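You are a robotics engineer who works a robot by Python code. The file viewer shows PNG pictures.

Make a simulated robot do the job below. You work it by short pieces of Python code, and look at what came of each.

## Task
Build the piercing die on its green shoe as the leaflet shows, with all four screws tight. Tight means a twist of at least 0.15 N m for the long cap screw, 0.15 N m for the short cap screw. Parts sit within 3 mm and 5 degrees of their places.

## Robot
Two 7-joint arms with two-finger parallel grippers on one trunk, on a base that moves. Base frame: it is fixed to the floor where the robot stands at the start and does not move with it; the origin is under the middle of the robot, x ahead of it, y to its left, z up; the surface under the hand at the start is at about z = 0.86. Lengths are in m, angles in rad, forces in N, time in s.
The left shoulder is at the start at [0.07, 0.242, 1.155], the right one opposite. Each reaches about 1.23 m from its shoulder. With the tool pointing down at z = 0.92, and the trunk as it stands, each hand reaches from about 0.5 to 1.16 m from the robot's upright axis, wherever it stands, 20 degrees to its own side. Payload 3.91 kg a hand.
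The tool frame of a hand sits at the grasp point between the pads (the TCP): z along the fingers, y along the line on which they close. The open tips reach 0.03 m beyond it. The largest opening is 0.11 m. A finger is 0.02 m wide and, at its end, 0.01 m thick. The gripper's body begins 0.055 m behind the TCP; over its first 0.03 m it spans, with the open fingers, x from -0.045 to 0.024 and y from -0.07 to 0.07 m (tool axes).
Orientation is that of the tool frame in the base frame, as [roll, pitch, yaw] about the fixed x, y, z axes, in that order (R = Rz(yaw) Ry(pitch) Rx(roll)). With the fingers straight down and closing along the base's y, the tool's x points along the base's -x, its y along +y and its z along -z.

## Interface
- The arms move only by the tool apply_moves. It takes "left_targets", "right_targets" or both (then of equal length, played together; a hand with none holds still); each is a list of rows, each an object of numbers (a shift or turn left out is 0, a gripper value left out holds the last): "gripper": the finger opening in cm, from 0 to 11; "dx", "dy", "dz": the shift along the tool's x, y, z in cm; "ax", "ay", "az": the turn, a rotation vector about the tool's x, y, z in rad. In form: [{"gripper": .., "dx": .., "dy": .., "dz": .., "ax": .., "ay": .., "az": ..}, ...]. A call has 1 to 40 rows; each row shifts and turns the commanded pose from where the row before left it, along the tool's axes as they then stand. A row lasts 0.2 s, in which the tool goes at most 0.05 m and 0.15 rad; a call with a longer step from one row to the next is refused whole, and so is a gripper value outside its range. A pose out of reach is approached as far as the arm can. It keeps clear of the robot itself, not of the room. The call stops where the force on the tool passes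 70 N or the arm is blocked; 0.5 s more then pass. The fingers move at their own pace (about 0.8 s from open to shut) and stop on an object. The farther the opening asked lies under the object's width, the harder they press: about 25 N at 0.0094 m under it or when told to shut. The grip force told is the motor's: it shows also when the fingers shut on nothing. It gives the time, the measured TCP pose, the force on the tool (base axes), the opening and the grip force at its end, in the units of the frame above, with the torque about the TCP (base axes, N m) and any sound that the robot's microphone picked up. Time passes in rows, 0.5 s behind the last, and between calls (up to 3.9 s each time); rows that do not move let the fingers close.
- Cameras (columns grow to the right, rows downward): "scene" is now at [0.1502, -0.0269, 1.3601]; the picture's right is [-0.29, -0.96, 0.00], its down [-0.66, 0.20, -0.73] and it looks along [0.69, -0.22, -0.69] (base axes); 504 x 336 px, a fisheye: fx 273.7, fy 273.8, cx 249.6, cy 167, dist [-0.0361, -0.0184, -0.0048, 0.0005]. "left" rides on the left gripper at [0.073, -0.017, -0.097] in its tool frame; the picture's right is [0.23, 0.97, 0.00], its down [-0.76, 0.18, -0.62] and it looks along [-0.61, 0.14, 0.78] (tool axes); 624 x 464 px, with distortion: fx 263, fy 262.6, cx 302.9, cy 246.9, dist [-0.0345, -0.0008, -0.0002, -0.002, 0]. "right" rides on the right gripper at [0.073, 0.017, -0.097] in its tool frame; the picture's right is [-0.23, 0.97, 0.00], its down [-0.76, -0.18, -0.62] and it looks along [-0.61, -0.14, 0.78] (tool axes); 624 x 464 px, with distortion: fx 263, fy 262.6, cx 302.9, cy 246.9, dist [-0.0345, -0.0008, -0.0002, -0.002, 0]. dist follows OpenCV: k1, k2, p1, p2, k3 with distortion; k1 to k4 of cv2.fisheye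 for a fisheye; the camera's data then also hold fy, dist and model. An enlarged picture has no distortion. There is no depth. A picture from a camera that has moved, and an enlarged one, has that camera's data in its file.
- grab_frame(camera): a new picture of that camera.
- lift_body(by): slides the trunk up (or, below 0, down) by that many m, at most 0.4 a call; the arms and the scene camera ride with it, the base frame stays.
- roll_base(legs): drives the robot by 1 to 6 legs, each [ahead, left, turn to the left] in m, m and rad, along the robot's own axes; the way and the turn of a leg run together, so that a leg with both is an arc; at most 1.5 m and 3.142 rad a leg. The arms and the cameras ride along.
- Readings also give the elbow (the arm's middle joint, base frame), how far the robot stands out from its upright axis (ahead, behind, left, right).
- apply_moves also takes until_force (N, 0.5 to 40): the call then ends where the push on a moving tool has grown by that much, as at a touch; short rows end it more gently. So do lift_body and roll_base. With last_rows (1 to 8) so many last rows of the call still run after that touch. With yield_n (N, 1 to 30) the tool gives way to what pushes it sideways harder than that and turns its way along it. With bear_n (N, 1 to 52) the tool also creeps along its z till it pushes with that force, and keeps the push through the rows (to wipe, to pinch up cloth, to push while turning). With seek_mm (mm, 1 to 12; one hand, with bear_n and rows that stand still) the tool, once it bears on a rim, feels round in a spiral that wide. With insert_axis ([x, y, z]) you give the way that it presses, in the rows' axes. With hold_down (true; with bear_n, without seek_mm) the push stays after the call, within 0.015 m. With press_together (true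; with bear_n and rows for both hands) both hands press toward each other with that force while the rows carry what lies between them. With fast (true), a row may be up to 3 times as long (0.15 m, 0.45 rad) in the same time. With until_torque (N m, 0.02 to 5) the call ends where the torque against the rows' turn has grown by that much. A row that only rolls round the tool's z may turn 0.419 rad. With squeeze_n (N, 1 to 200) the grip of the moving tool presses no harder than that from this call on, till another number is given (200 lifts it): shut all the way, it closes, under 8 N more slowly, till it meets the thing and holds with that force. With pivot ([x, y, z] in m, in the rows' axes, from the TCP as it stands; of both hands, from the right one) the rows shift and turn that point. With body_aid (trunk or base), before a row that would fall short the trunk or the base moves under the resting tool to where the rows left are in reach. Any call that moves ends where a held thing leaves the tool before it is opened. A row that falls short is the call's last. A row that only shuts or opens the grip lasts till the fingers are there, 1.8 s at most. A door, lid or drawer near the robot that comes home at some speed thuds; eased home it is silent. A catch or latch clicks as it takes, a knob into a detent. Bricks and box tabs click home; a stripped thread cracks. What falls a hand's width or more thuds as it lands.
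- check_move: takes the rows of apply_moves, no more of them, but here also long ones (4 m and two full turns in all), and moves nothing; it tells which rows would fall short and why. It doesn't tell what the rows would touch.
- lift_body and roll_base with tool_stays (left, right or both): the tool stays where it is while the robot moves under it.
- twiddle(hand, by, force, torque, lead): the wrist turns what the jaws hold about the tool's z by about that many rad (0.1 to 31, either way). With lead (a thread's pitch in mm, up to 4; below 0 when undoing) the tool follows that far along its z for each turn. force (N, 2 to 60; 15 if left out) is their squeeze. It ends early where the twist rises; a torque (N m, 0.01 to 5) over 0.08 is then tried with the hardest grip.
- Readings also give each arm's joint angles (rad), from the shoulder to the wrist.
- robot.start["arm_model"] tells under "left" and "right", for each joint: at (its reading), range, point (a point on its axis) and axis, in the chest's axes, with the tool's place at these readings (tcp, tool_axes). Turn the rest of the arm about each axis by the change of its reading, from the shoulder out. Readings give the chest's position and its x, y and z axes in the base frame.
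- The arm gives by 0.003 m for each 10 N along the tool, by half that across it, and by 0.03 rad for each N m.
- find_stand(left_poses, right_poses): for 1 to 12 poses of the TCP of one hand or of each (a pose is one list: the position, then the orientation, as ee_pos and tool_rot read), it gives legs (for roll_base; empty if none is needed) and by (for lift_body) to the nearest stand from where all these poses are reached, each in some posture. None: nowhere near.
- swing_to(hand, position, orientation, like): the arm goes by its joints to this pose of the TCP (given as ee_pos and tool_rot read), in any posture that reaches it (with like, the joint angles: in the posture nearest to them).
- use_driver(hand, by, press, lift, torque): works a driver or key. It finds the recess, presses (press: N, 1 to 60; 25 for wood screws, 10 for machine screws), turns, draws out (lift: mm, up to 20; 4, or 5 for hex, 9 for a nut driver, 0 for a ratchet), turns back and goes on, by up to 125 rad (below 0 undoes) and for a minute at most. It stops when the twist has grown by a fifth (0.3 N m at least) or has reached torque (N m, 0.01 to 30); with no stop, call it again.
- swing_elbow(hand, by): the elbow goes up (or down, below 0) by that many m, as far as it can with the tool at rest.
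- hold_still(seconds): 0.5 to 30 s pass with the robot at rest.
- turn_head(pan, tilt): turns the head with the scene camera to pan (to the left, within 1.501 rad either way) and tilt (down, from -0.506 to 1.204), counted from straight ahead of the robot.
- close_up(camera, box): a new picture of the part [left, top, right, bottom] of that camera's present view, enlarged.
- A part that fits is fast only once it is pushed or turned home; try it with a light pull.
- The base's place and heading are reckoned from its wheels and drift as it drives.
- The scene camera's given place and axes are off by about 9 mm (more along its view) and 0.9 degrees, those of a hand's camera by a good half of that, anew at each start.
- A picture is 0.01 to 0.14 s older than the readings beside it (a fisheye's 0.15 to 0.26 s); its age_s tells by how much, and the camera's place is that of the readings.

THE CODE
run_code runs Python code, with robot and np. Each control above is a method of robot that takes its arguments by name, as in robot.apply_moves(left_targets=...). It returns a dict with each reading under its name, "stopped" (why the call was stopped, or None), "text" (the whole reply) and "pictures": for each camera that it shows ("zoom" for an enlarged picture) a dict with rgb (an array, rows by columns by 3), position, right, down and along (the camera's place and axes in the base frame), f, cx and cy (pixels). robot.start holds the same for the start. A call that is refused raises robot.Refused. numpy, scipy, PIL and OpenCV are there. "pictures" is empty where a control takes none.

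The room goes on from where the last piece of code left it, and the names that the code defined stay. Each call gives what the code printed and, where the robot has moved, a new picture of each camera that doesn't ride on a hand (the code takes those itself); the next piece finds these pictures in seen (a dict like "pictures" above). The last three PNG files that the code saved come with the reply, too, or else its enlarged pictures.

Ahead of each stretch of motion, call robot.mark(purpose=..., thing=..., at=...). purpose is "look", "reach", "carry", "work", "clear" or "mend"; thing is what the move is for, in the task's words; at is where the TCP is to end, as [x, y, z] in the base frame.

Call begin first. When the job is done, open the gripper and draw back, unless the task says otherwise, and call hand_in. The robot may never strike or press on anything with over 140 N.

Request:
begin()

```text
The code runs in /workdir/runs/start0.
t: 0.0
left_ee_pos: [0.5829, 0.2667, 1.16]
left_tool_rot: [3.141, -0.002, 3.141]
left_contact_force: [-0.1, 0.0, 0.1]
left_moment: [0.03, 0.01, 0.0]
left_gripper_width: 0.11
left_grip_force: 0.1
left_joint angles: [1.44, 0.991, -0.963, 2.197, -1.332, 2.011, -1.906]
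left_elbow: [0.39, 0.6776, 1.1321]
right_ee_pos: [0.6933, -0.2623, 1.1044]
right_tool_rot: [3.141, -0.002, 3.142]
right_contact_force: [-0.5, -0.2, -0.1]
right_moment: [-0.02, -0.01, -0.04]
right_gripper_width: 0.1101
right_grip_force: 0.0
right_joint angles: [1.323, 0.878, -0.96, 1.99, -1.557, 2.012, -2.077]
right_elbow: [0.4326, -0.6391, 1.0848]
trunk travel left (down, up): [-0.6, 0.34]
robot x, y, heading: [0.0004, 0.0019, 0.0]
stands out: [0.757, 0.27, 0.771, 0.735]
chest position: [0.0111, 0.0008, 1.1537]
chest axes: [[1.0, 0.0, -0.0088], [0.0, 1.0, -0.0002], [0.0088, 0.0002, 1.0]]
head pan, tilt: [-0.298, 0.75]
at 0 s; pictures: scene
```

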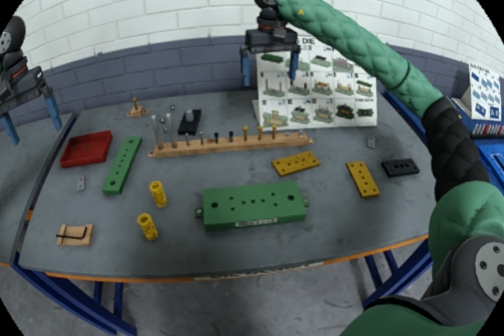

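```python
from PIL import Image
print(robot.start.keys())
print({k:v for k,v in robot.start['pictures']['scene'].items() if k!='rgb'})
def sv(p,name,scale=1):
    im=Image.fromarray(np.asarray(p['rgb']).astype(np.uint8))
    if scale!=1: im=im.resize((int(im.width*scale),int(im.height*scale)),Image.LANCZOS)
    im.save(name)
r=robot.close_up(camera='scene',box=[245,30,385,135]); print(r['text']); sv(r['pictures']['zoom'],'z1.png')
print({k:v for k,v in r['pictures']['zoom'].items() if k!='rgb'}, r['pictures']['zoom']['rgb'].shape)
r=robot.grab_frame(camera='right'); sv(r['pictures']['right'],'r.png')
r=robot.grab_frame(camera='left'); sv(r['pictures']['left'],'l.png')
```

```text
dict_keys(['stopped', 'text', 't', 'left_ee_pos', 'left_tool_rot', 'left_contact_force', 'left_moment', 'left_gripper_width', 'left_grip_force', 'left_joint angles', 'left_elbow', 'right_ee_pos', 'right_tool_rot', 'right_contact_force', 'right_moment', 'right_gripper_width', 'right_grip_force', 'right_joint angles', 'right_elbow', 'trunk travel left (down, up)', 'robot x, y, heading', 'stands out', 'chest position', 'chest axes', 'head pan, tilt', 'pictures', 'arm_model'])
{'position': array([ 0.1502, -0.0269,  1.3601]), 'right': array([-0.2945, -0.9556,  0.0028]), 'down': array([-0.6577,  0.2006, -0.7261]), 'along': array([ 0.6933, -0.2157, -0.6876]), 'f': 273.7, 'cx': 249.6, 'cy': 167.0, 'fy': 273.8, 'dist': array([-0.0361, -0.0184, -0.0048,  0.0005]), 'model': 'fisheye', 'age_s': 0.201}
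2.89 times; it has an f, cx and cy of its own
{'position': array([ 0.1502, -0.0269,  1.3601]), 'right': array([-0.2945, -0.9556,  0.0028]), 'down': array([-0.6577,  0.2006, -0.7261]), 'along': array([ 0.6933, -0.2157, -0.6876]), 'f': 791.4, 'cx': 14.5, 'cy': 545.7, 'age_s': 0.201} (504, 504, 3)
at 0 s; pictures: z1.png, r.png, l.png
```

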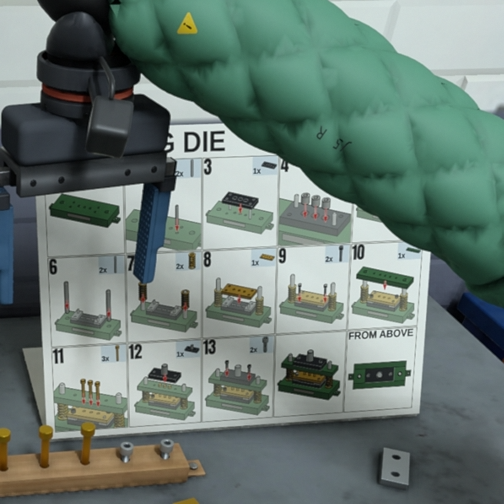

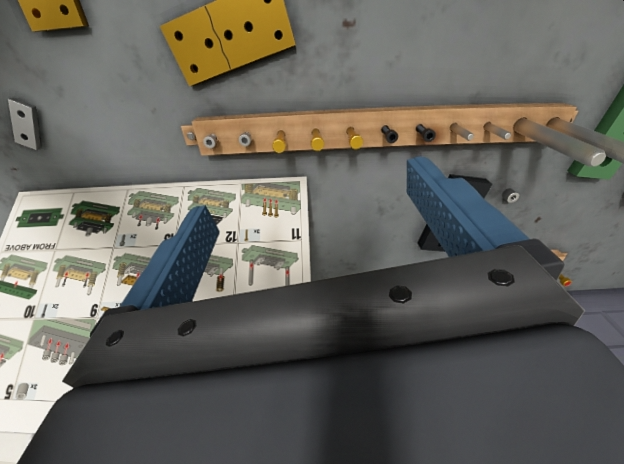

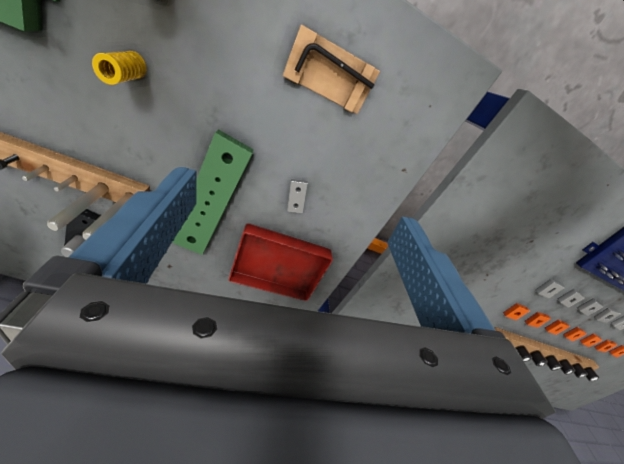

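```python
def cu(cam,box,name,scale=2,rot=0):
    r=robot.close_up(camera=cam,box=box); p=r['pictures']['zoom']
    im=Image.fromarray(np.asarray(p['rgb']).astype(np.uint8))
    if rot: im=im.rotate(rot)
    im=im.resize((int(im.width*scale),int(im.height*scale)),Image.LANCZOS); im.save(name)
    print(r['text'], p['rgb'].shape)
    return p
cu('scene',[254,48,310,104],'z1.png')
cu('scene',[295,52,351,108],'z2.png')
cu('scene',[325,72,381,128],'z3.png');
```

```text
6.87 times; it has an f, cx and cy of its own (504, 504, 3)
6.87 times; it has an f, cx and cy of its own (504, 504, 3)
6.79 times; it has an f, cx and cy of its own (504, 504, 3)
at 0 s; pictures: z1.png, z2.png, z3.png
```

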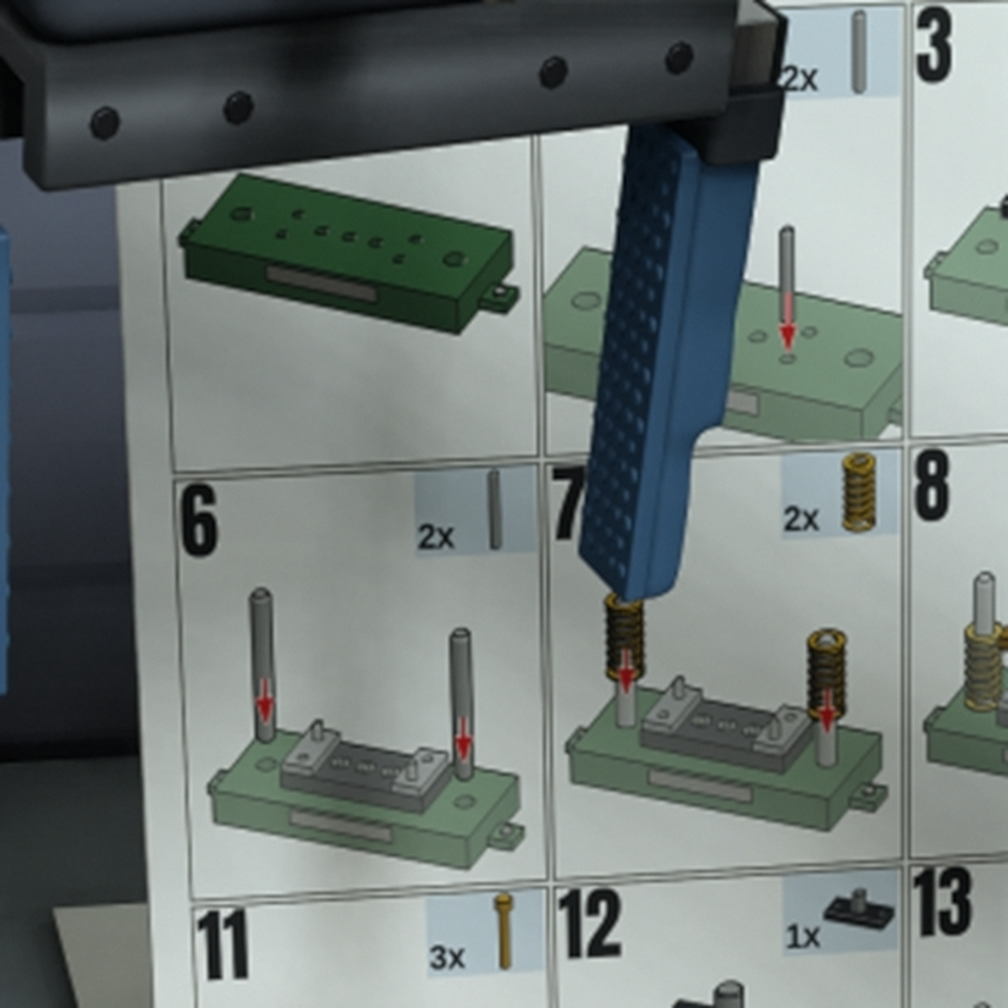

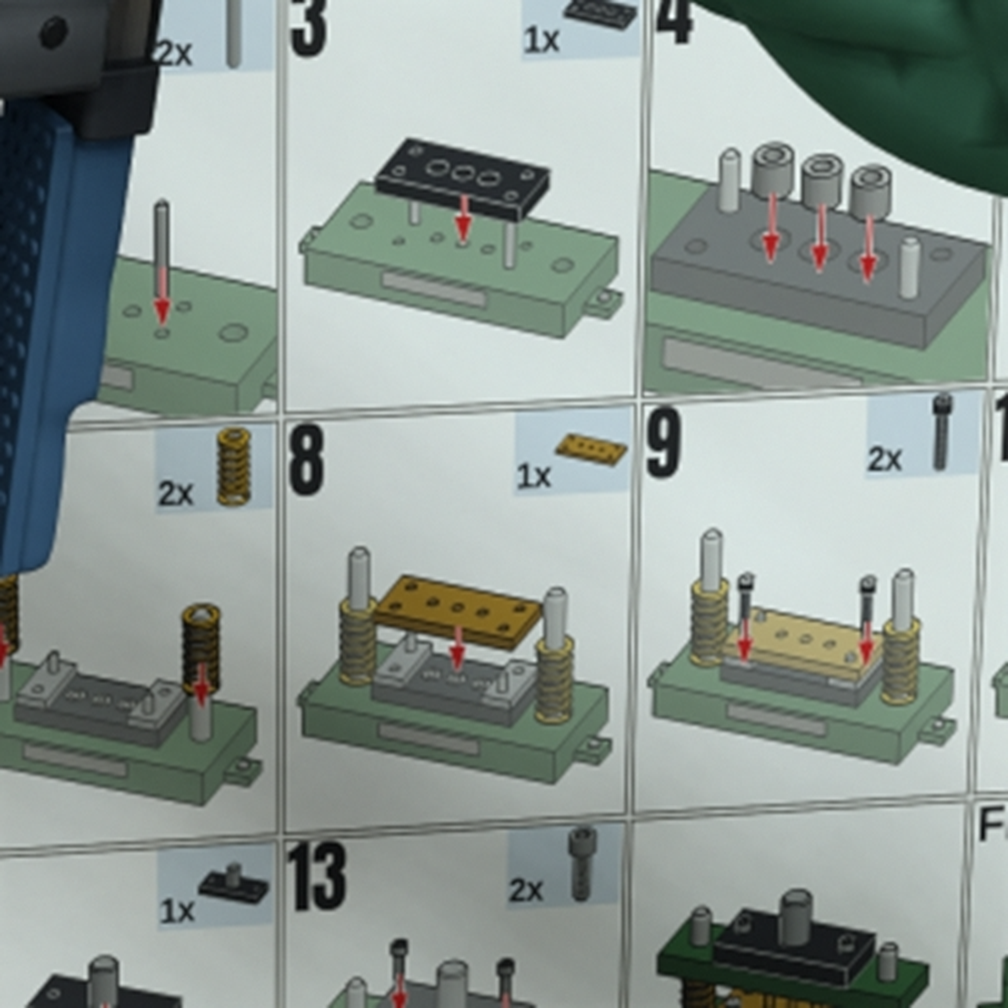

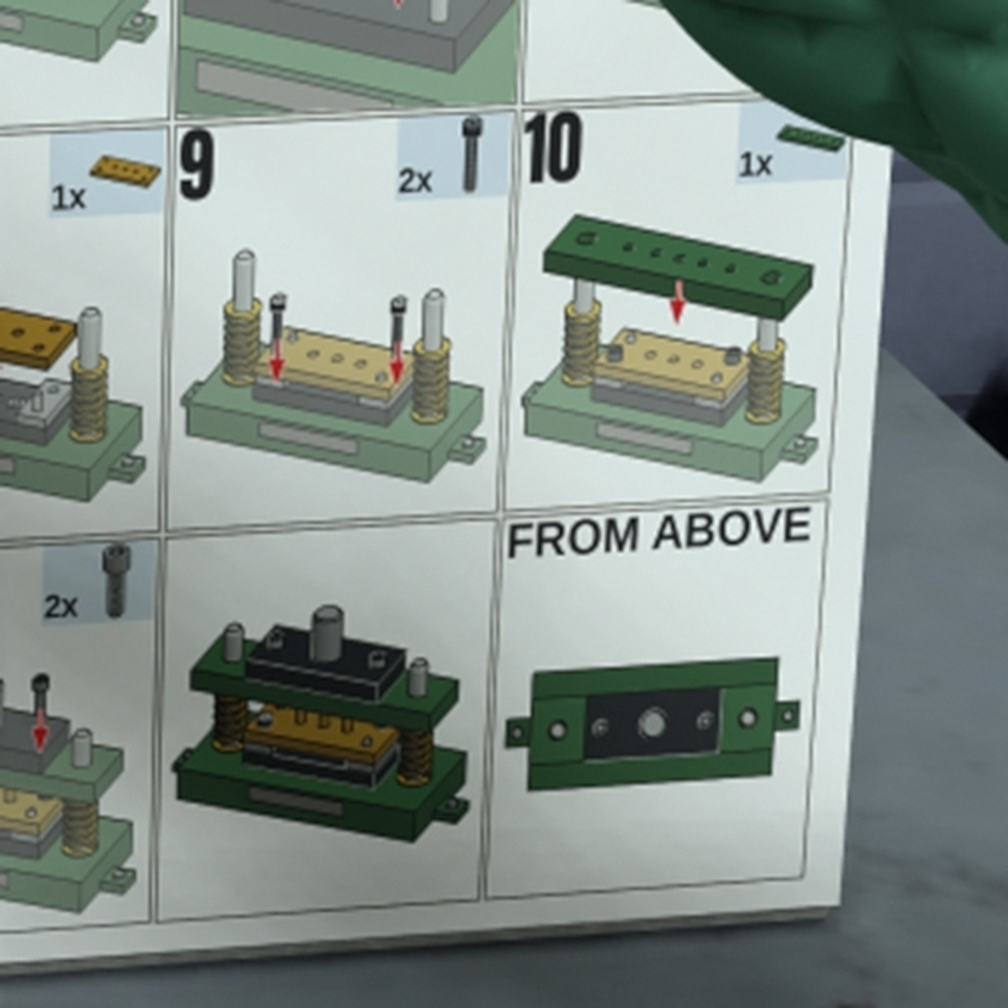

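```python
cu('scene',[256,94,326,132],'z1.png')
cu('right',[0,300,110,410],'z2.png',rot=180)
cu('right',[0,190,130,320],'z3.png',rot=180);
```

```text
6.77 times; it has an f, cx and cy of its own (504, 504, 3)
3.79 times; it has an f, cx and cy of its own (458, 624, 3)
3.34 times; it has an f, cx and cy of its own (458, 624, 3)
at 0 s; pictures: z1.png, z2.png, z3.png
```

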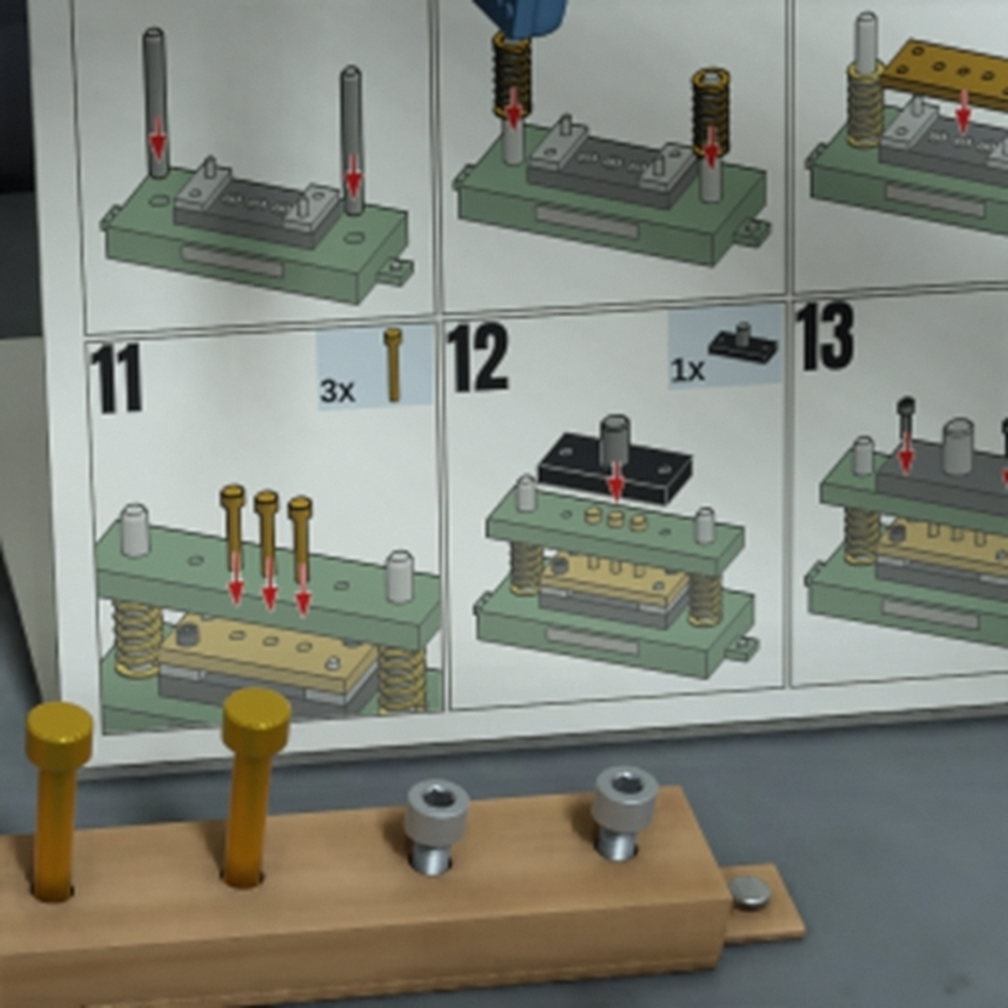

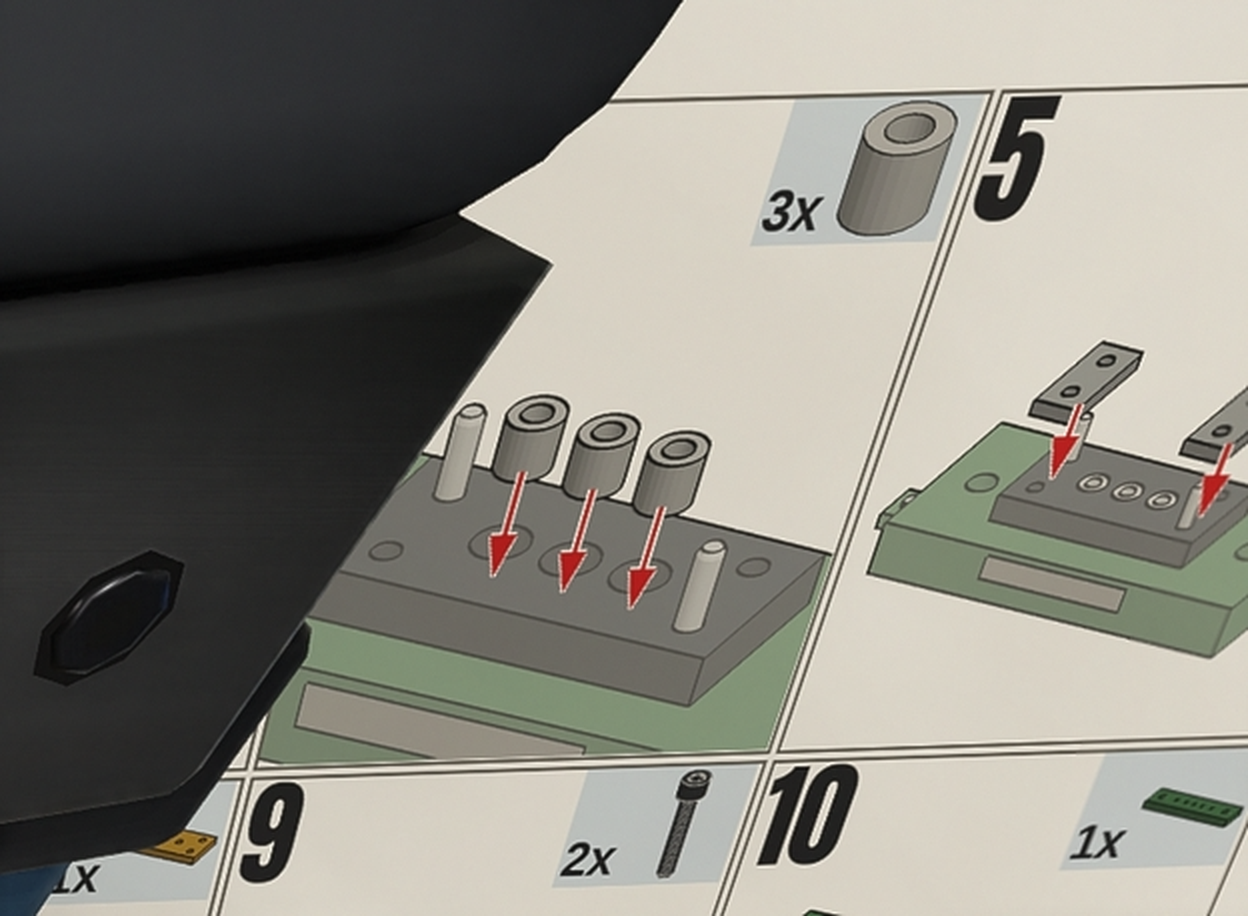

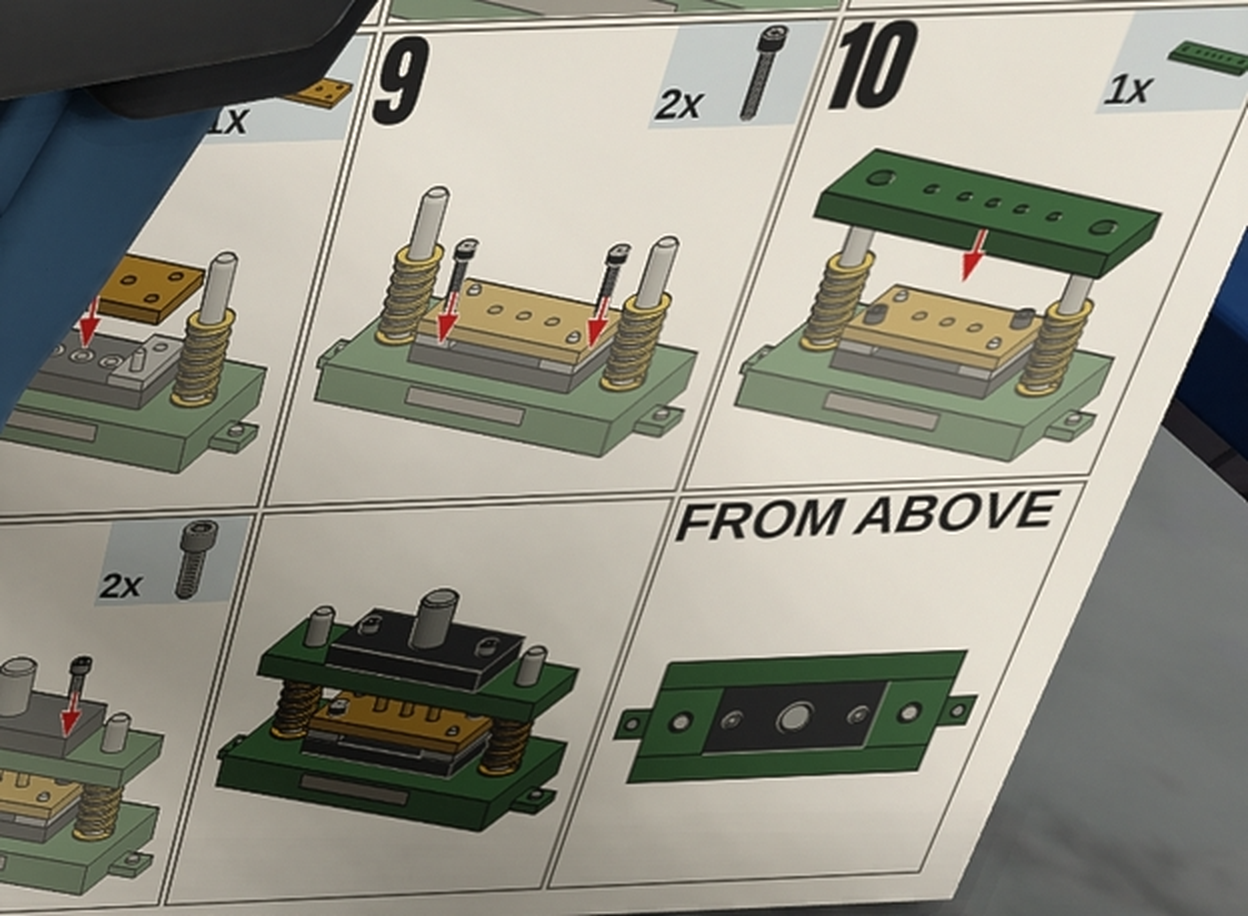

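```python
cu('scene',[115,90,225,170],'z1.png')
cu('scene',[185,165,320,245],'z2.png')
cu('scene',[335,130,425,205],'z3.png');
```

```text
3.90 times; it has an f, cx and cy of its own (504, 504, 3)
3.53 times; it has an f, cx and cy of its own (504, 504, 3)
4.10 times; it has an f, cx and cy of its own (504, 504, 3)
at 0 s; pictures: z1.png, z2.png, z3.png
```

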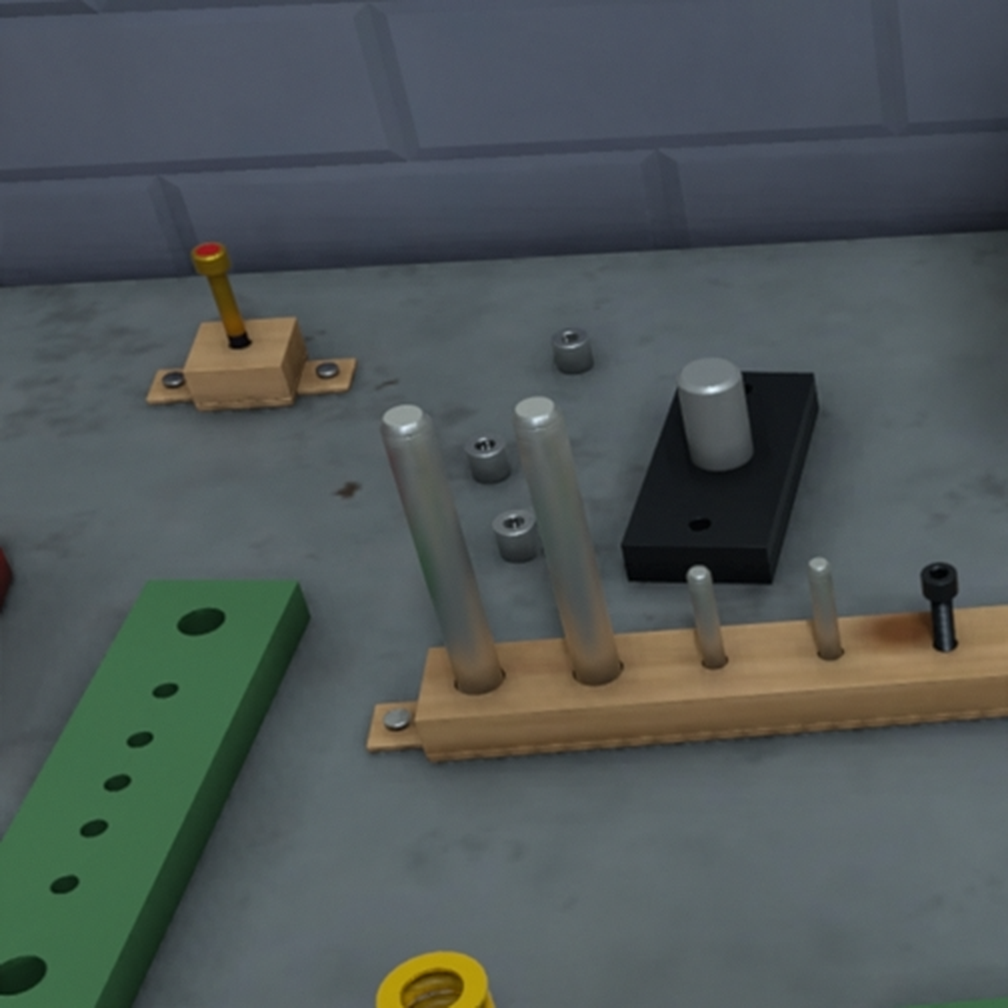

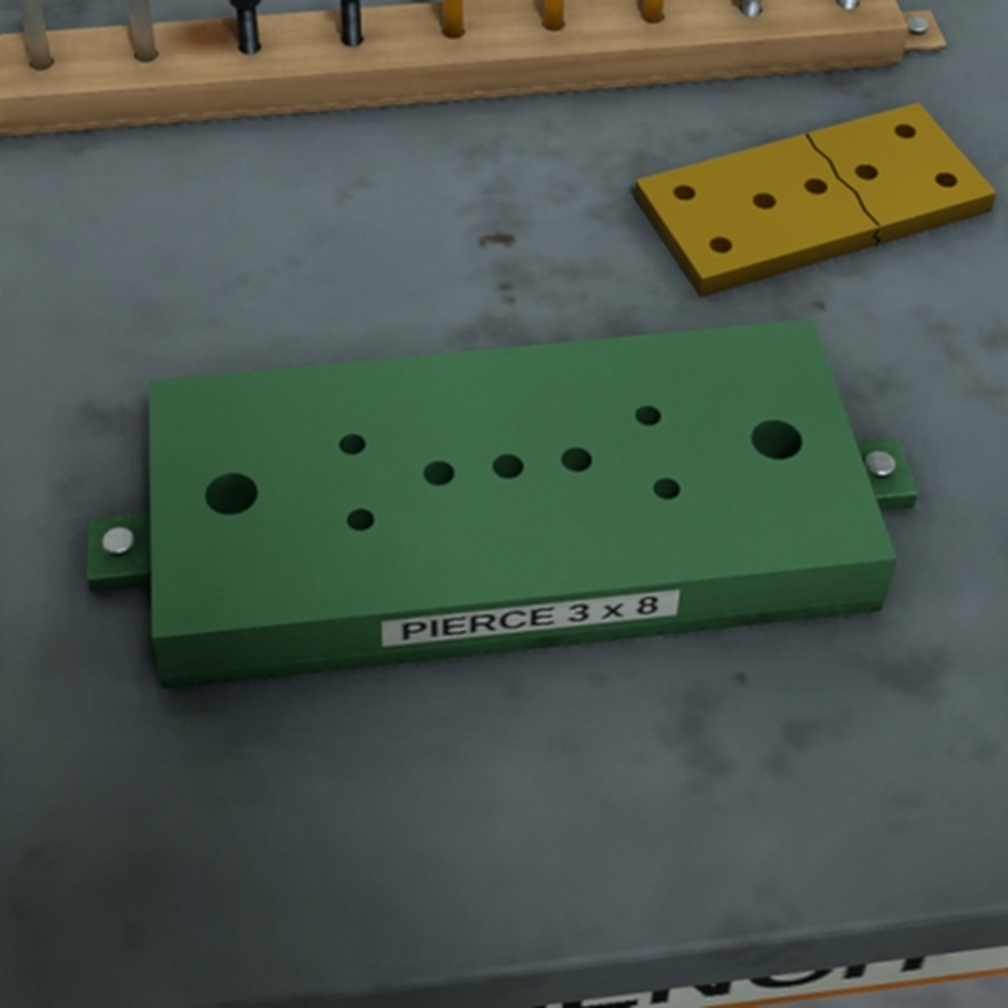

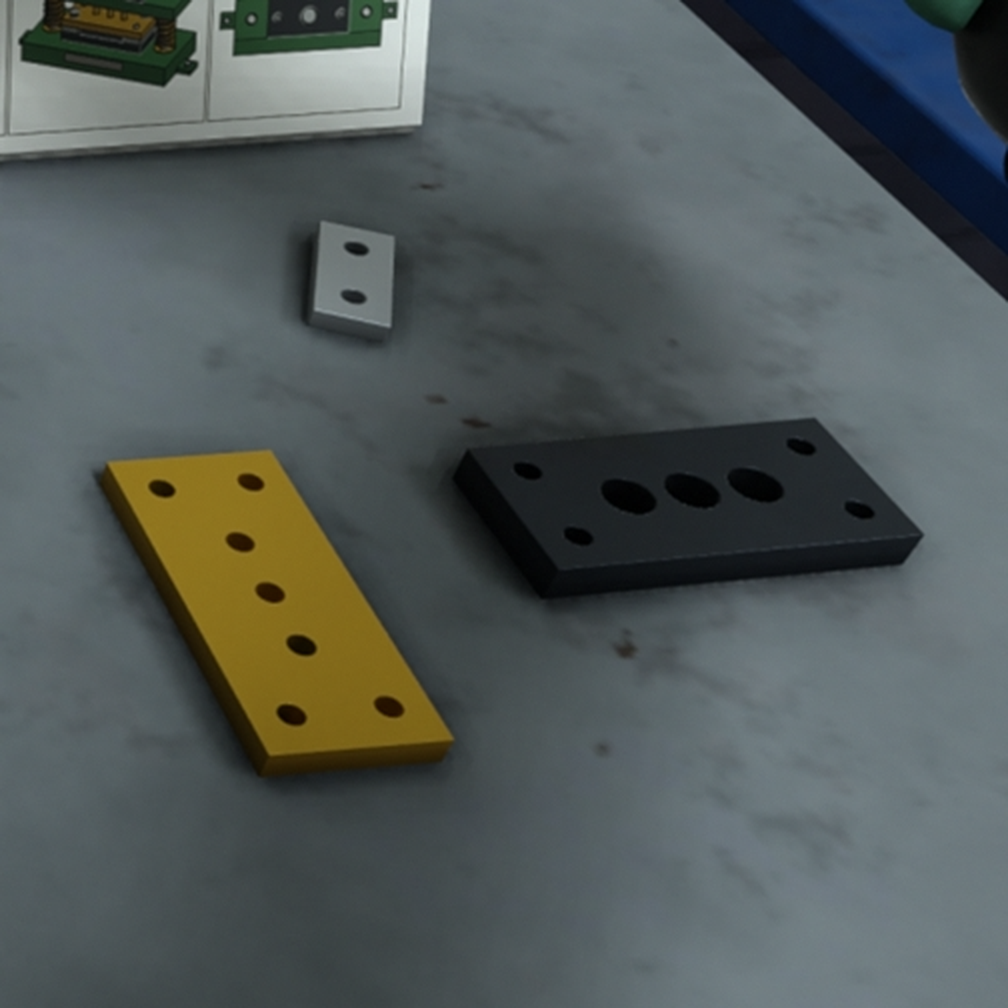

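```python
cu('scene',[45,120,175,255],'z1.png')
cu('left',[270,10,400,130],'z2.png')
cu('right',[180,90,420,190],'z3.png',rot=180);
```

```text
2.44 times; it has an f, cx and cy of its own (504, 504, 3)
3.57 times; it has an f, cx and cy of its own (458, 624, 3)
2.55 times; it has an f, cx and cy of its own (458, 624, 3)
at 0 s; pictures: z1.png, z2.png, z3.png
```

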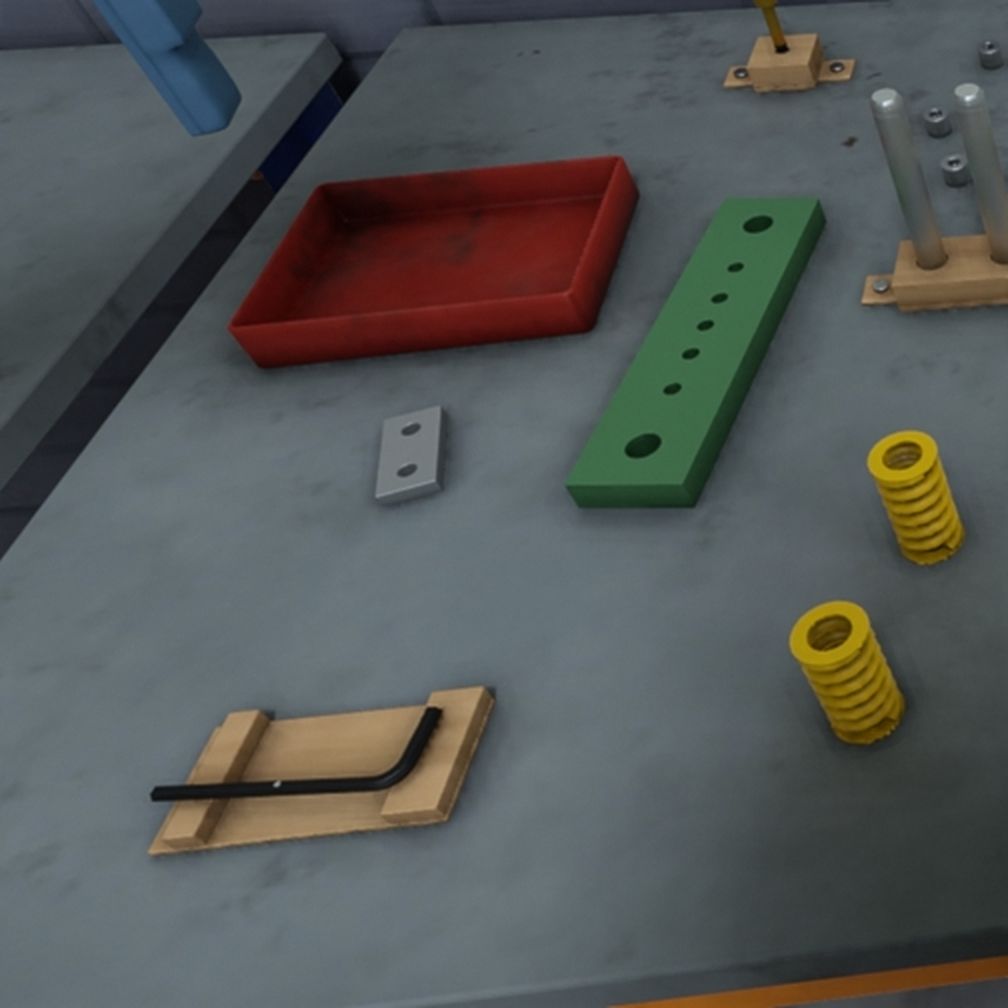

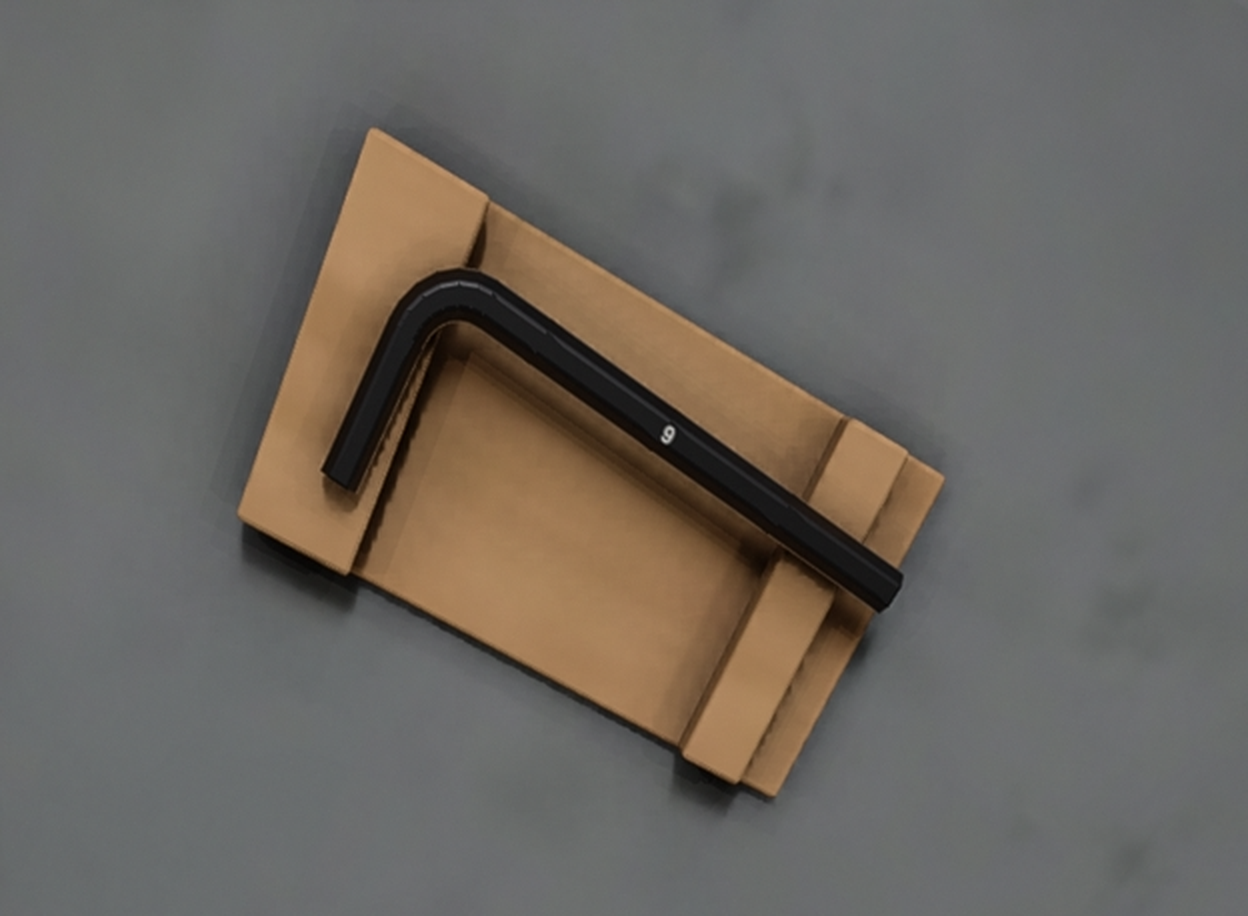

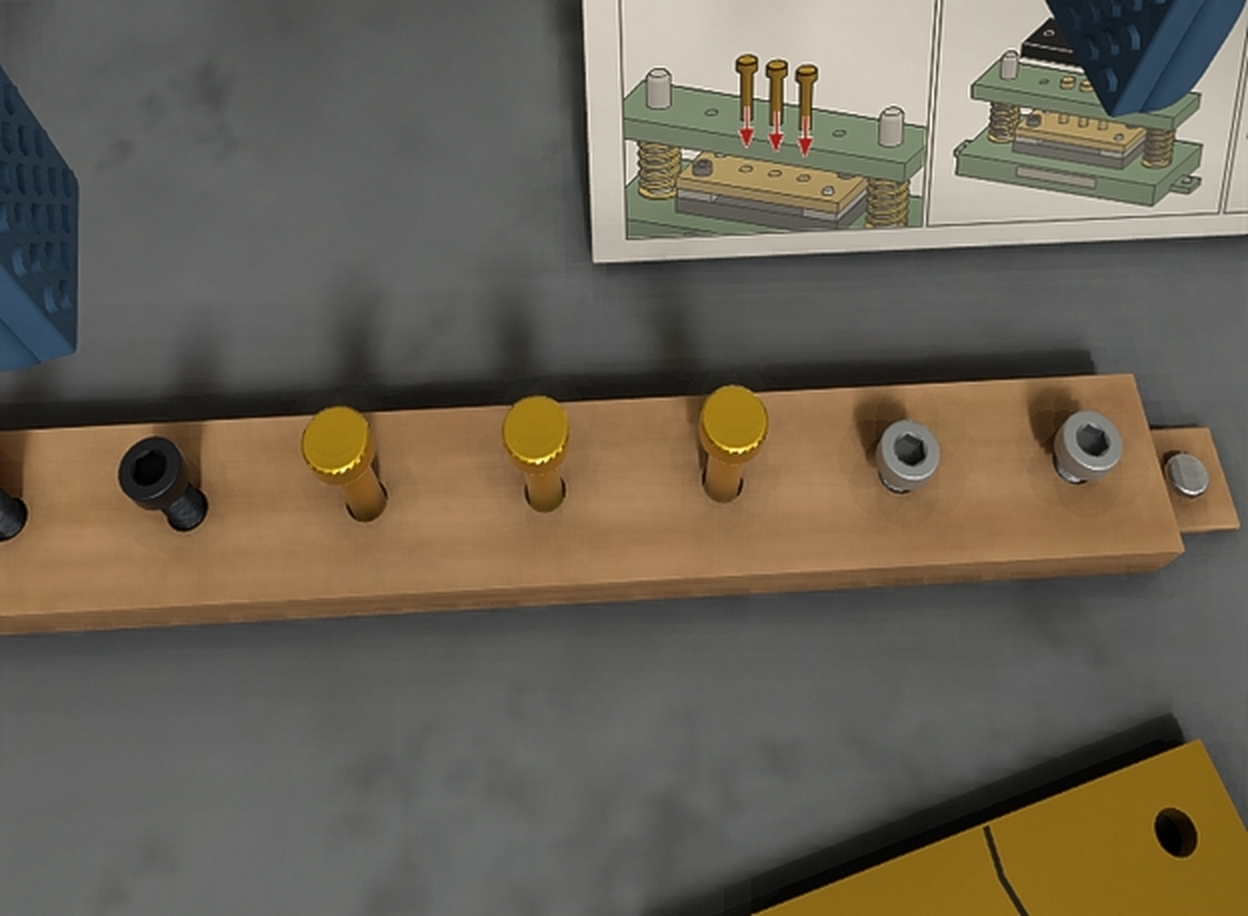

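```python
import cv2, pickle
from scipy.spatial.transform import Rotation as Rot
from scipy.optimize import least_squares
np.set_printoptions(precision=4,suppress=True,linewidth=160)
print(robot.start['arm_model'])
def ray_fish(p,u,v):
    K=np.array([[p['f'],0,p['cx']],[0,p['fy'],p['cy']],[0,0,1.]])
    x=cv2.fisheye.undistortPoints(np.array([[[u,v]]],float),K,np.array(p['dist'])).ravel()
    d=p['right']*x[0]+p['down']*x[1]+p['along']; return d/np.linalg.norm(d)
S0=robot.start['pictures']['scene']
def onz(p,d,z): return p['position']+d*(z-p['position'][2])/d[2]
for n,(u,v,z) in dict(shoe=(253,202,.89),spring1=(160,203,.86),spring2=(151,235,.86),key=(75,235,.87),spacerL=(81,184,.866),spacerR=(371,143,.866),top=(122,165,.875),die=(401,167,.875),strip=(363,179,.87),crack=(296,163,.87),post1=(162,149,.88),screwS2=(301,138,.88),shank=(190,121,.875),bush=(173,108,.865),redpunch=(136,110,.87),leafL=(260,129,.86),leafR=(377,125,.86),tableedge=(250,272,.86)).items():
    print(n,onz(S0,ray_fish(S0,u,v),z))
r=robot.grab_frame(camera='right'); print(r.keys()); print({k:v for k,v in r['pictures']['right'].items() if k!='rgb'})
r=robot.grab_frame(camera='left'); print({k:v for k,v in r['pictures']['left'].items() if k!='rgb'})
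print(robot.start['left_ee_pos'],robot.start['left_tool_rot'])
```

```text
{'left': {'at': [1.4392, 0.991, -0.9636, 2.19702, -1.33238, 2.0101, -1.90538], 'range': [[-1.15192, 2.96706], [-0.40143, 2.56563], [-2.56563, 2.56563], [0.03491, 2.51327], [-2.86234, 2.86234], [-2.00713, 2.00713], [-3.00197, 3.00197]], 'point': [[0.0598, 0.1556, 0.0013], [0.0598, 0.2423, 0.0013], [0.148, 0.378, -0.0095], [0.3817, 0.678, -0.0169], [0.4609, 0.5568, 0.0602], [0.5595, 0.2666, 0.2061], [0.5604, 0.2666, 0.1511]], 'axis': [[0.0, -1.0, -0.0002], [0.1224, -0.0002, 0.9925], [-0.5437, -0.8366, 0.0669], [0.3732, -0.3124, -0.8736], [-0.2905, 0.8549, -0.4298], [0.9443, 0.3287, 0.0156], [-0.0164, -0.0004, 0.9999]], 'slides': [False, False, False, False, False, False, False], 'tcp': [0.5626, 0.2667, 0.0161], 'tool_axes': [[-0.9999, -0.0005, -0.0164], [-0.0005, 1.0, 0.0004], [0.0164, 0.0004, -0.9999]]}, 'right': {'at': [1.32244, 0.87808, -0.95993, 1.99002, -1.55666, 2.01219, -2.07694], 'range': [[-1.15192, 2.96706], [-0.40143, 2.56563], [-2.56563, 2.56563], [0.03491, 2.51327], [-2.86234, 2.86234], [-2.00713, 2.00713], [-3.00197, 3.00197]], 'point': [[0.0598, -0.1561, 0.0012], [0.0598, -0.2427, 0.0012], [0.1605, -0.3676, -0.0234], [0.4231, -0.6394, -0.0657], [0.5243, -0.5313, 0.0047], [0.6707, -0.2628, 0.1521], [0.6716, -0.2628, 0.0971]], 'axis': [[0.0, -1.0, -0.0002], [-0.2372, 0.0002, -0.9715], [0.6204, -0.7695, -0.1517], [-0.2344, -0.3665, 0.9004], [0.4311, 0.791, 0.4342], [-0.8746, 0.4847, -0.0147], [0.0166, -0.0003, -0.9999]], 'slides': [False, False, False, False, False, False, False], 'tcp': [0.6738, -0.2628, -0.0379], 'tool_axes': [[-0.9999, -0.0001, -0.0166], [-0.0001, 1.0, -0.0003], [0.0166, -0.0003, -0.9999]]}}
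shoe [ 0.5144 -0.1484  0.89  ]
spring1 [0.5964 0.062  0.86  ]
spring2 [0.5078 0.0917 0.86  ]
key [0.5391 0.2936 0.87  ]
spacerL [0.7216 0.3007 0.866 ]
spacerR [ 0.6418 -0.5829  0.866 ]
top [0.7525 0.1638 0.875 ]
die [ 0.5098 -0.6038  0.875 ]
strip [ 0.512  -0.4556  0.87  ]
crack [ 0.623 -0.304  0.87 ]
post1 [0.7789 0.0401 0.88  ]
screwS2 [ 0.7085 -0.3581  0.88  ]
shank [ 0.9028 -0.0581  0.875 ]
bush [ 1.0271 -0.0084  0.865 ]
redpunch [1.0626 0.133  0.87  ]
leafL [ 0.8108 -0.2662  0.86  ]
leafR [ 0.7301 -0.6833  0.86  ]
tableedge [ 0.3669 -0.096   0.86  ]
dict_keys(['stopped', 'text', 'taken', 'pictures'])
{'position': array([ 0.6207, -0.2471,  1.2012]), 'right': array([ 0.2276,  0.9738, -0.0015]), 'down': array([ 0.7614, -0.177 ,  0.6236]), 'along': array([ 0.6069, -0.1431, -0.7818]), 'f': 263.0, 'cx': 302.9, 'cy': 246.9, 'fy': 262.6, 'dist': array([-0.0345, -0.0008, -0.0002, -0.002 ,  0.    ]), 'model': 'radial', 'age_s': 0.049}
{'position': array([0.5103, 0.2514, 1.2557]), 'right': array([-0.2287,  0.9735,  0.0018]), 'down': array([0.762 , 0.1778, 0.6228]), 'along': array([ 0.6059,  0.1438, -0.7824]), 'f': 263.0, 'cx': 302.9, 'cy': 246.9, 'fy': 262.6, 'dist': array([-0.0345, -0.0008, -0.0002, -0.002 ,  0.    ]), 'model': 'radial', 'age_s': 0.02}
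[0.5829, 0.2667, 1.16] [3.141, -0.002, 3.141]
at 0 s; pictures: none, as the robot has not moved
```

```python
lib = r'''
import numpy as np, cv2, pickle
from PIL import Image, ImageDraw
from scipy.spatial.transform import Rotation as Rot
from scipy.optimize import least_squares
from scipy import ndimage as ndi
A=lambda *a: np.array(a,float)
def camR(p):
    M=np.stack([p['right'],p['down'],p['along']],1); U,_,V=np.linalg.svd(M); return U@V
def campose(p):
    d=CAL[p['cam']]; R0=camR(p)
    return np.asarray(p['position'])+R0@d[:3], R0@Rot.from_rotvec(d[3:]).as_matrix()
def proj(p,X):
    c,R=campose(p); Y=(np.atleast_2d(X)-c)@R
    if 'dist' in p and p['dist'] is not None:
        K=np.array([[p['f'],0,p['cx']],[0,p['fy'],p['cy']],[0,0,1.]])
        if p['model']=='fisheye': uv=cv2.fisheye.projectPoints(Y.reshape(-1,1,3),np.zeros(3),np.zeros(3),K,np.array(p['dist'],float))[0]
        else: uv=cv2.projectPoints(Y.reshape(-1,1,3),np.zeros(3),np.zeros(3),K,np.array(p['dist'],float))[0]
        return uv.reshape(-1,2)
    return np.stack([p['f']*Y[:,0]/Y[:,2]+p['cx'],p['f']*Y[:,1]/Y[:,2]+p['cy']],1)
def norm_xy(p,uv):
    uv=np.atleast_2d(np.array(uv,float))
    if 'dist' in p and p['dist'] is not None:
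        K=np.array([[p['f'],0,p['cx']],[0,p['fy'],p['cy']],[0,0,1.]])
        if p['model']=='fisheye': return cv2.fisheye.undistortPoints(uv.reshape(-1,1,2),K,np.array(p['dist'],float)).reshape(-1,2)
        return cv2.undistortPoints(uv.reshape(-1,1,2),K,np.array(p['dist'],float)).reshape(-1,2)
    return (uv-[p['cx'],p['cy']])/p['f']
def rays(p,uv):
    c,R=campose(p); x=norm_xy(p,uv); d=np.c_[x,np.ones(len(x))]@R.T
    return c,d/np.linalg.norm(d,axis=1)[:,None]
def hit(p,uv,z):
    c,d=rays(p,uv); X=c+d*((z-c[2])/d[:,2])[:,None]; return X[0] if len(X)==1 else X
def tri(*pv):
    M=np.zeros((3,3)); b=np.zeros(3); L=[]
    for p,uv in pv:
        c,d=rays(p,uv); P=np.eye(3)-np.outer(d[0],d[0]); M+=P; b+=P@c; L.append((c,P))
    X=np.linalg.solve(M,b); return X,[round(float(np.linalg.norm(P@(X-c)))*1000,2) for c,P in L]
def frame(cam):
    p=dict(robot.grab_frame(camera=cam)['pictures'][cam]); p['cam']=cam; p['view']=ST['view']; return p
def zoombox(cam,box):
    p=dict(robot.close_up(camera=cam,box=[int(round(b)) for b in box])['pictures']['zoom']); p['cam']=cam; p['view']=ST['view']; return p
def zoom(cam,X,r):
    f=frame(cam); X=np.array(X,float); c,R=campose(f)
    pts=np.array([X+r*s*R[:,i] for i in (0,1) for s in (-1,1)])
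    uv=proj(f,pts); H,W=f['rgb'].shape[:2]
    l,t=uv.min(0); rr,b=uv.max(0)
    l=max(0,l); t=max(0,t); rr=min(W,rr); b=min(H,b)
    return zoombox(cam,[l,t,rr,b])
def show(p,name,scale=2,pts=None,lines=None,gamma=1,grid=False):
    a=np.asarray(p['rgb']).astype(float)
    if gamma!=1: a=255*(a/255)**gamma
    im=Image.fromarray(a.astype(np.uint8)); im=im.resize((int(im.width*scale),int(im.height*scale)),Image.LANCZOS)
    d=ImageDraw.Draw(im); T=lambda uv:(np.asarray(uv)+.5)*scale-.5
    if pts is not None:
        for X in np.atleast_2d(pts):
            u,v=T(proj(p,X)[0]); d.line([u-6,v,u+6,v],fill=(255,0,0)); d.line([u,v-6,u,v+6],fill=(255,0,0))
    for L in (lines or []):
        d.line([tuple(x) for x in T(proj(p,np.array(L)))],fill=(255,0,255))
    if name: im.save(name)
    return im
def px(u,v,scale=2): return (A(u,v)+.5)/scale-.5
def circ(X,r,n=48,R=None):
    t=np.linspace(0,2*np.pi,n+1); P=np.stack([r*np.cos(t),r*np.sin(t),0*t],1)
    return np.array(X)+(P if R is None else P@R.T)
def ortho(p,X,half,res=0.0001,name=None,gamma=1,step=0.01):
    hx,hy=(half,half) if np.isscalar(half) else half
    xs=X[0]+hx-np.arange(int(2*hx/res))*res; ys=X[1]+hy-np.arange(int(2*hy/res))*res
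    G=np.stack([np.repeat(xs,len(ys)),np.tile(ys,len(xs)),np.full(len(xs)*len(ys),X[2])],1)
    uv=proj(p,G).reshape(len(xs),len(ys),2).astype(np.float32)
    a=cv2.remap(np.asarray(p['rgb']).astype(np.uint8),uv[...,0],uv[...,1],cv2.INTER_CUBIC)
    if name:
        im=Image.fromarray((255*(a/255.)**gamma).astype(np.uint8)); d=ImageDraw.Draw(im)
        for x in np.arange(np.ceil(xs[-1]/step),np.floor(xs[0]/step)+1)*step:
            v=(xs[0]-x)/res; d.line([0,v,8,v],fill=(255,255,0)); d.text((10,v-5),'%.3f'%x,fill=(255,255,0))
            for y in np.arange(np.ceil(ys[-1]/step),np.floor(ys[0]/step)+1)*step:
                u=(ys[0]-y)/res; d.ellipse([u-1,v-1,u+1,v+1],fill=(255,0,0))
        for y in np.arange(np.ceil(ys[-1]/step),np.floor(ys[0]/step)+1)*step:
            u=(ys[0]-y)/res; d.line([u,0,u,8],fill=(255,255,0)); d.text((u-15,10),'%.3f'%y,fill=(255,255,0))
        im.save(name)
    return a,xs,ys
def sample(p,P):
    uv=proj(p,P.reshape(-1,3)); im=np.asarray(p['rgb']).astype(float)
    v=np.stack([ndi.map_coordinates(im[...,k],[uv[:,1],uv[:,0]],order=1,cval=np.nan) for k in range(3)],-1)
    return v.reshape(P.shape[:-1]+(3,))
def fitcirc(p,X,r,w=None,sign=1,arc=None,fixr=False,it=3,R=None):
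    """edge fit of a level circle; sign=+1: darker inside, -1 brighter inside, 0 any colour edge"""
    X=np.array(X,float); w=w or 0.5*r; R=np.eye(3) if R is None else R
    t=np.linspace(0,2*np.pi,72,endpoint=False) if arc is None else np.radians(np.linspace(arc[0],arc[1],60))
    for i in range(it):
        s=np.linspace(max(r-w,r*.1),r+w,81); U=np.stack([np.cos(t),np.sin(t),0*t],1)@R.T
        V=sample(p,X+U[:,None,:]*s[None,:,None])
        V=ndi.gaussian_filter1d(V,2,axis=1,mode='nearest'); G=np.gradient(V,axis=1)
        g=np.linalg.norm(G,axis=2) if sign==0 else sign*G.sum(2)
        ok=~np.isnan(g).any(1); g=np.nan_to_num(g)
        k=g[:,2:-2].argmax(1)+2; j=np.arange(len(t)); a,b,c=g[j,k-1],g[j,k],g[j,k+1]
        dk=np.clip(0.5*(a-c)/(a-2*b+c-1e-9),-.5,.5); rr=s[0]+(k+dk)*(s[1]-s[0])
        Q=np.stack([rr*np.cos(t),rr*np.sin(t)],1)[ok]*1000
        if len(Q)<12: return None
        f=lambda q: np.hypot(Q[:,0]-q[0],Q[:,1]-q[1])-(r*1000 if fixr else q[2])
        o=least_squares(f,[0,0,r*1000],loss='cauchy',f_scale=0.1)
        X=X+R@A(o.x[0],o.x[1],0)/1000
        if not fixr: r=o.x[2]/1000
        w=max(w*0.6,0.0006)
    return X,r,float(np.median(np.abs(f(o.x))))
def findcirc(p,X,r,search=0.006,sign=1):
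    """coarse search of a level disc darker (sign=1) or brighter than its surround"""
    res=r/12; a,xs,ys=ortho(p,X,search+1.6*r,res); g=a.astype(np.float32).sum(2)
    n=int(1.5*r/res); yy,xx=np.mgrid[-n:n+1,-n:n+1]; d=np.hypot(xx,yy)*res
    k=((d>1.05*r)&(d<1.45*r)).astype(np.float32); k/=k.sum(); k2=((d<0.95*r)&(d>.55*r)).astype(np.float32); k-=k2/k2.sum()
    m=cv2.filter2D(g,-1,sign*k); m[:n]=m[-n:]=-1e9; m[:,:n]=m[:,-n:]=-1e9
    i,j=np.unravel_index(m.argmax(),m.shape); return A(xs[i],ys[j],X[2])
'''
open('/workdir/lib1.py','w').write(lib)
CAL={c:np.zeros(6) for c in ('scene','left','right')}; ST={'view':0}
exec(lib)
z=zoom('scene',[0.5144,-0.1484,.89],0.15); PZ0=z
ortho(z,A(0.5144,-0.1484,.89),(0.08,0.15),0.00025,'o1.png',step=0.02)
z=zoom('scene',[0.51,-0.53,.87],0.14)
ortho(z,A(0.51,-0.53,.872),(0.1,0.15),0.00025,'o2.png',step=0.02,gamma=.7)
fr=frame('right'); show(fr,'o3.png',2,pts=[[0.7789,0.0401,0.88],[0.7085,-0.3581,0.88],[0.623,-0.304,0.87],[0.6418,-0.5829,0.866]]);
```

```text
at 0 s; pictures: o1.png, o2.png, o3.png
```

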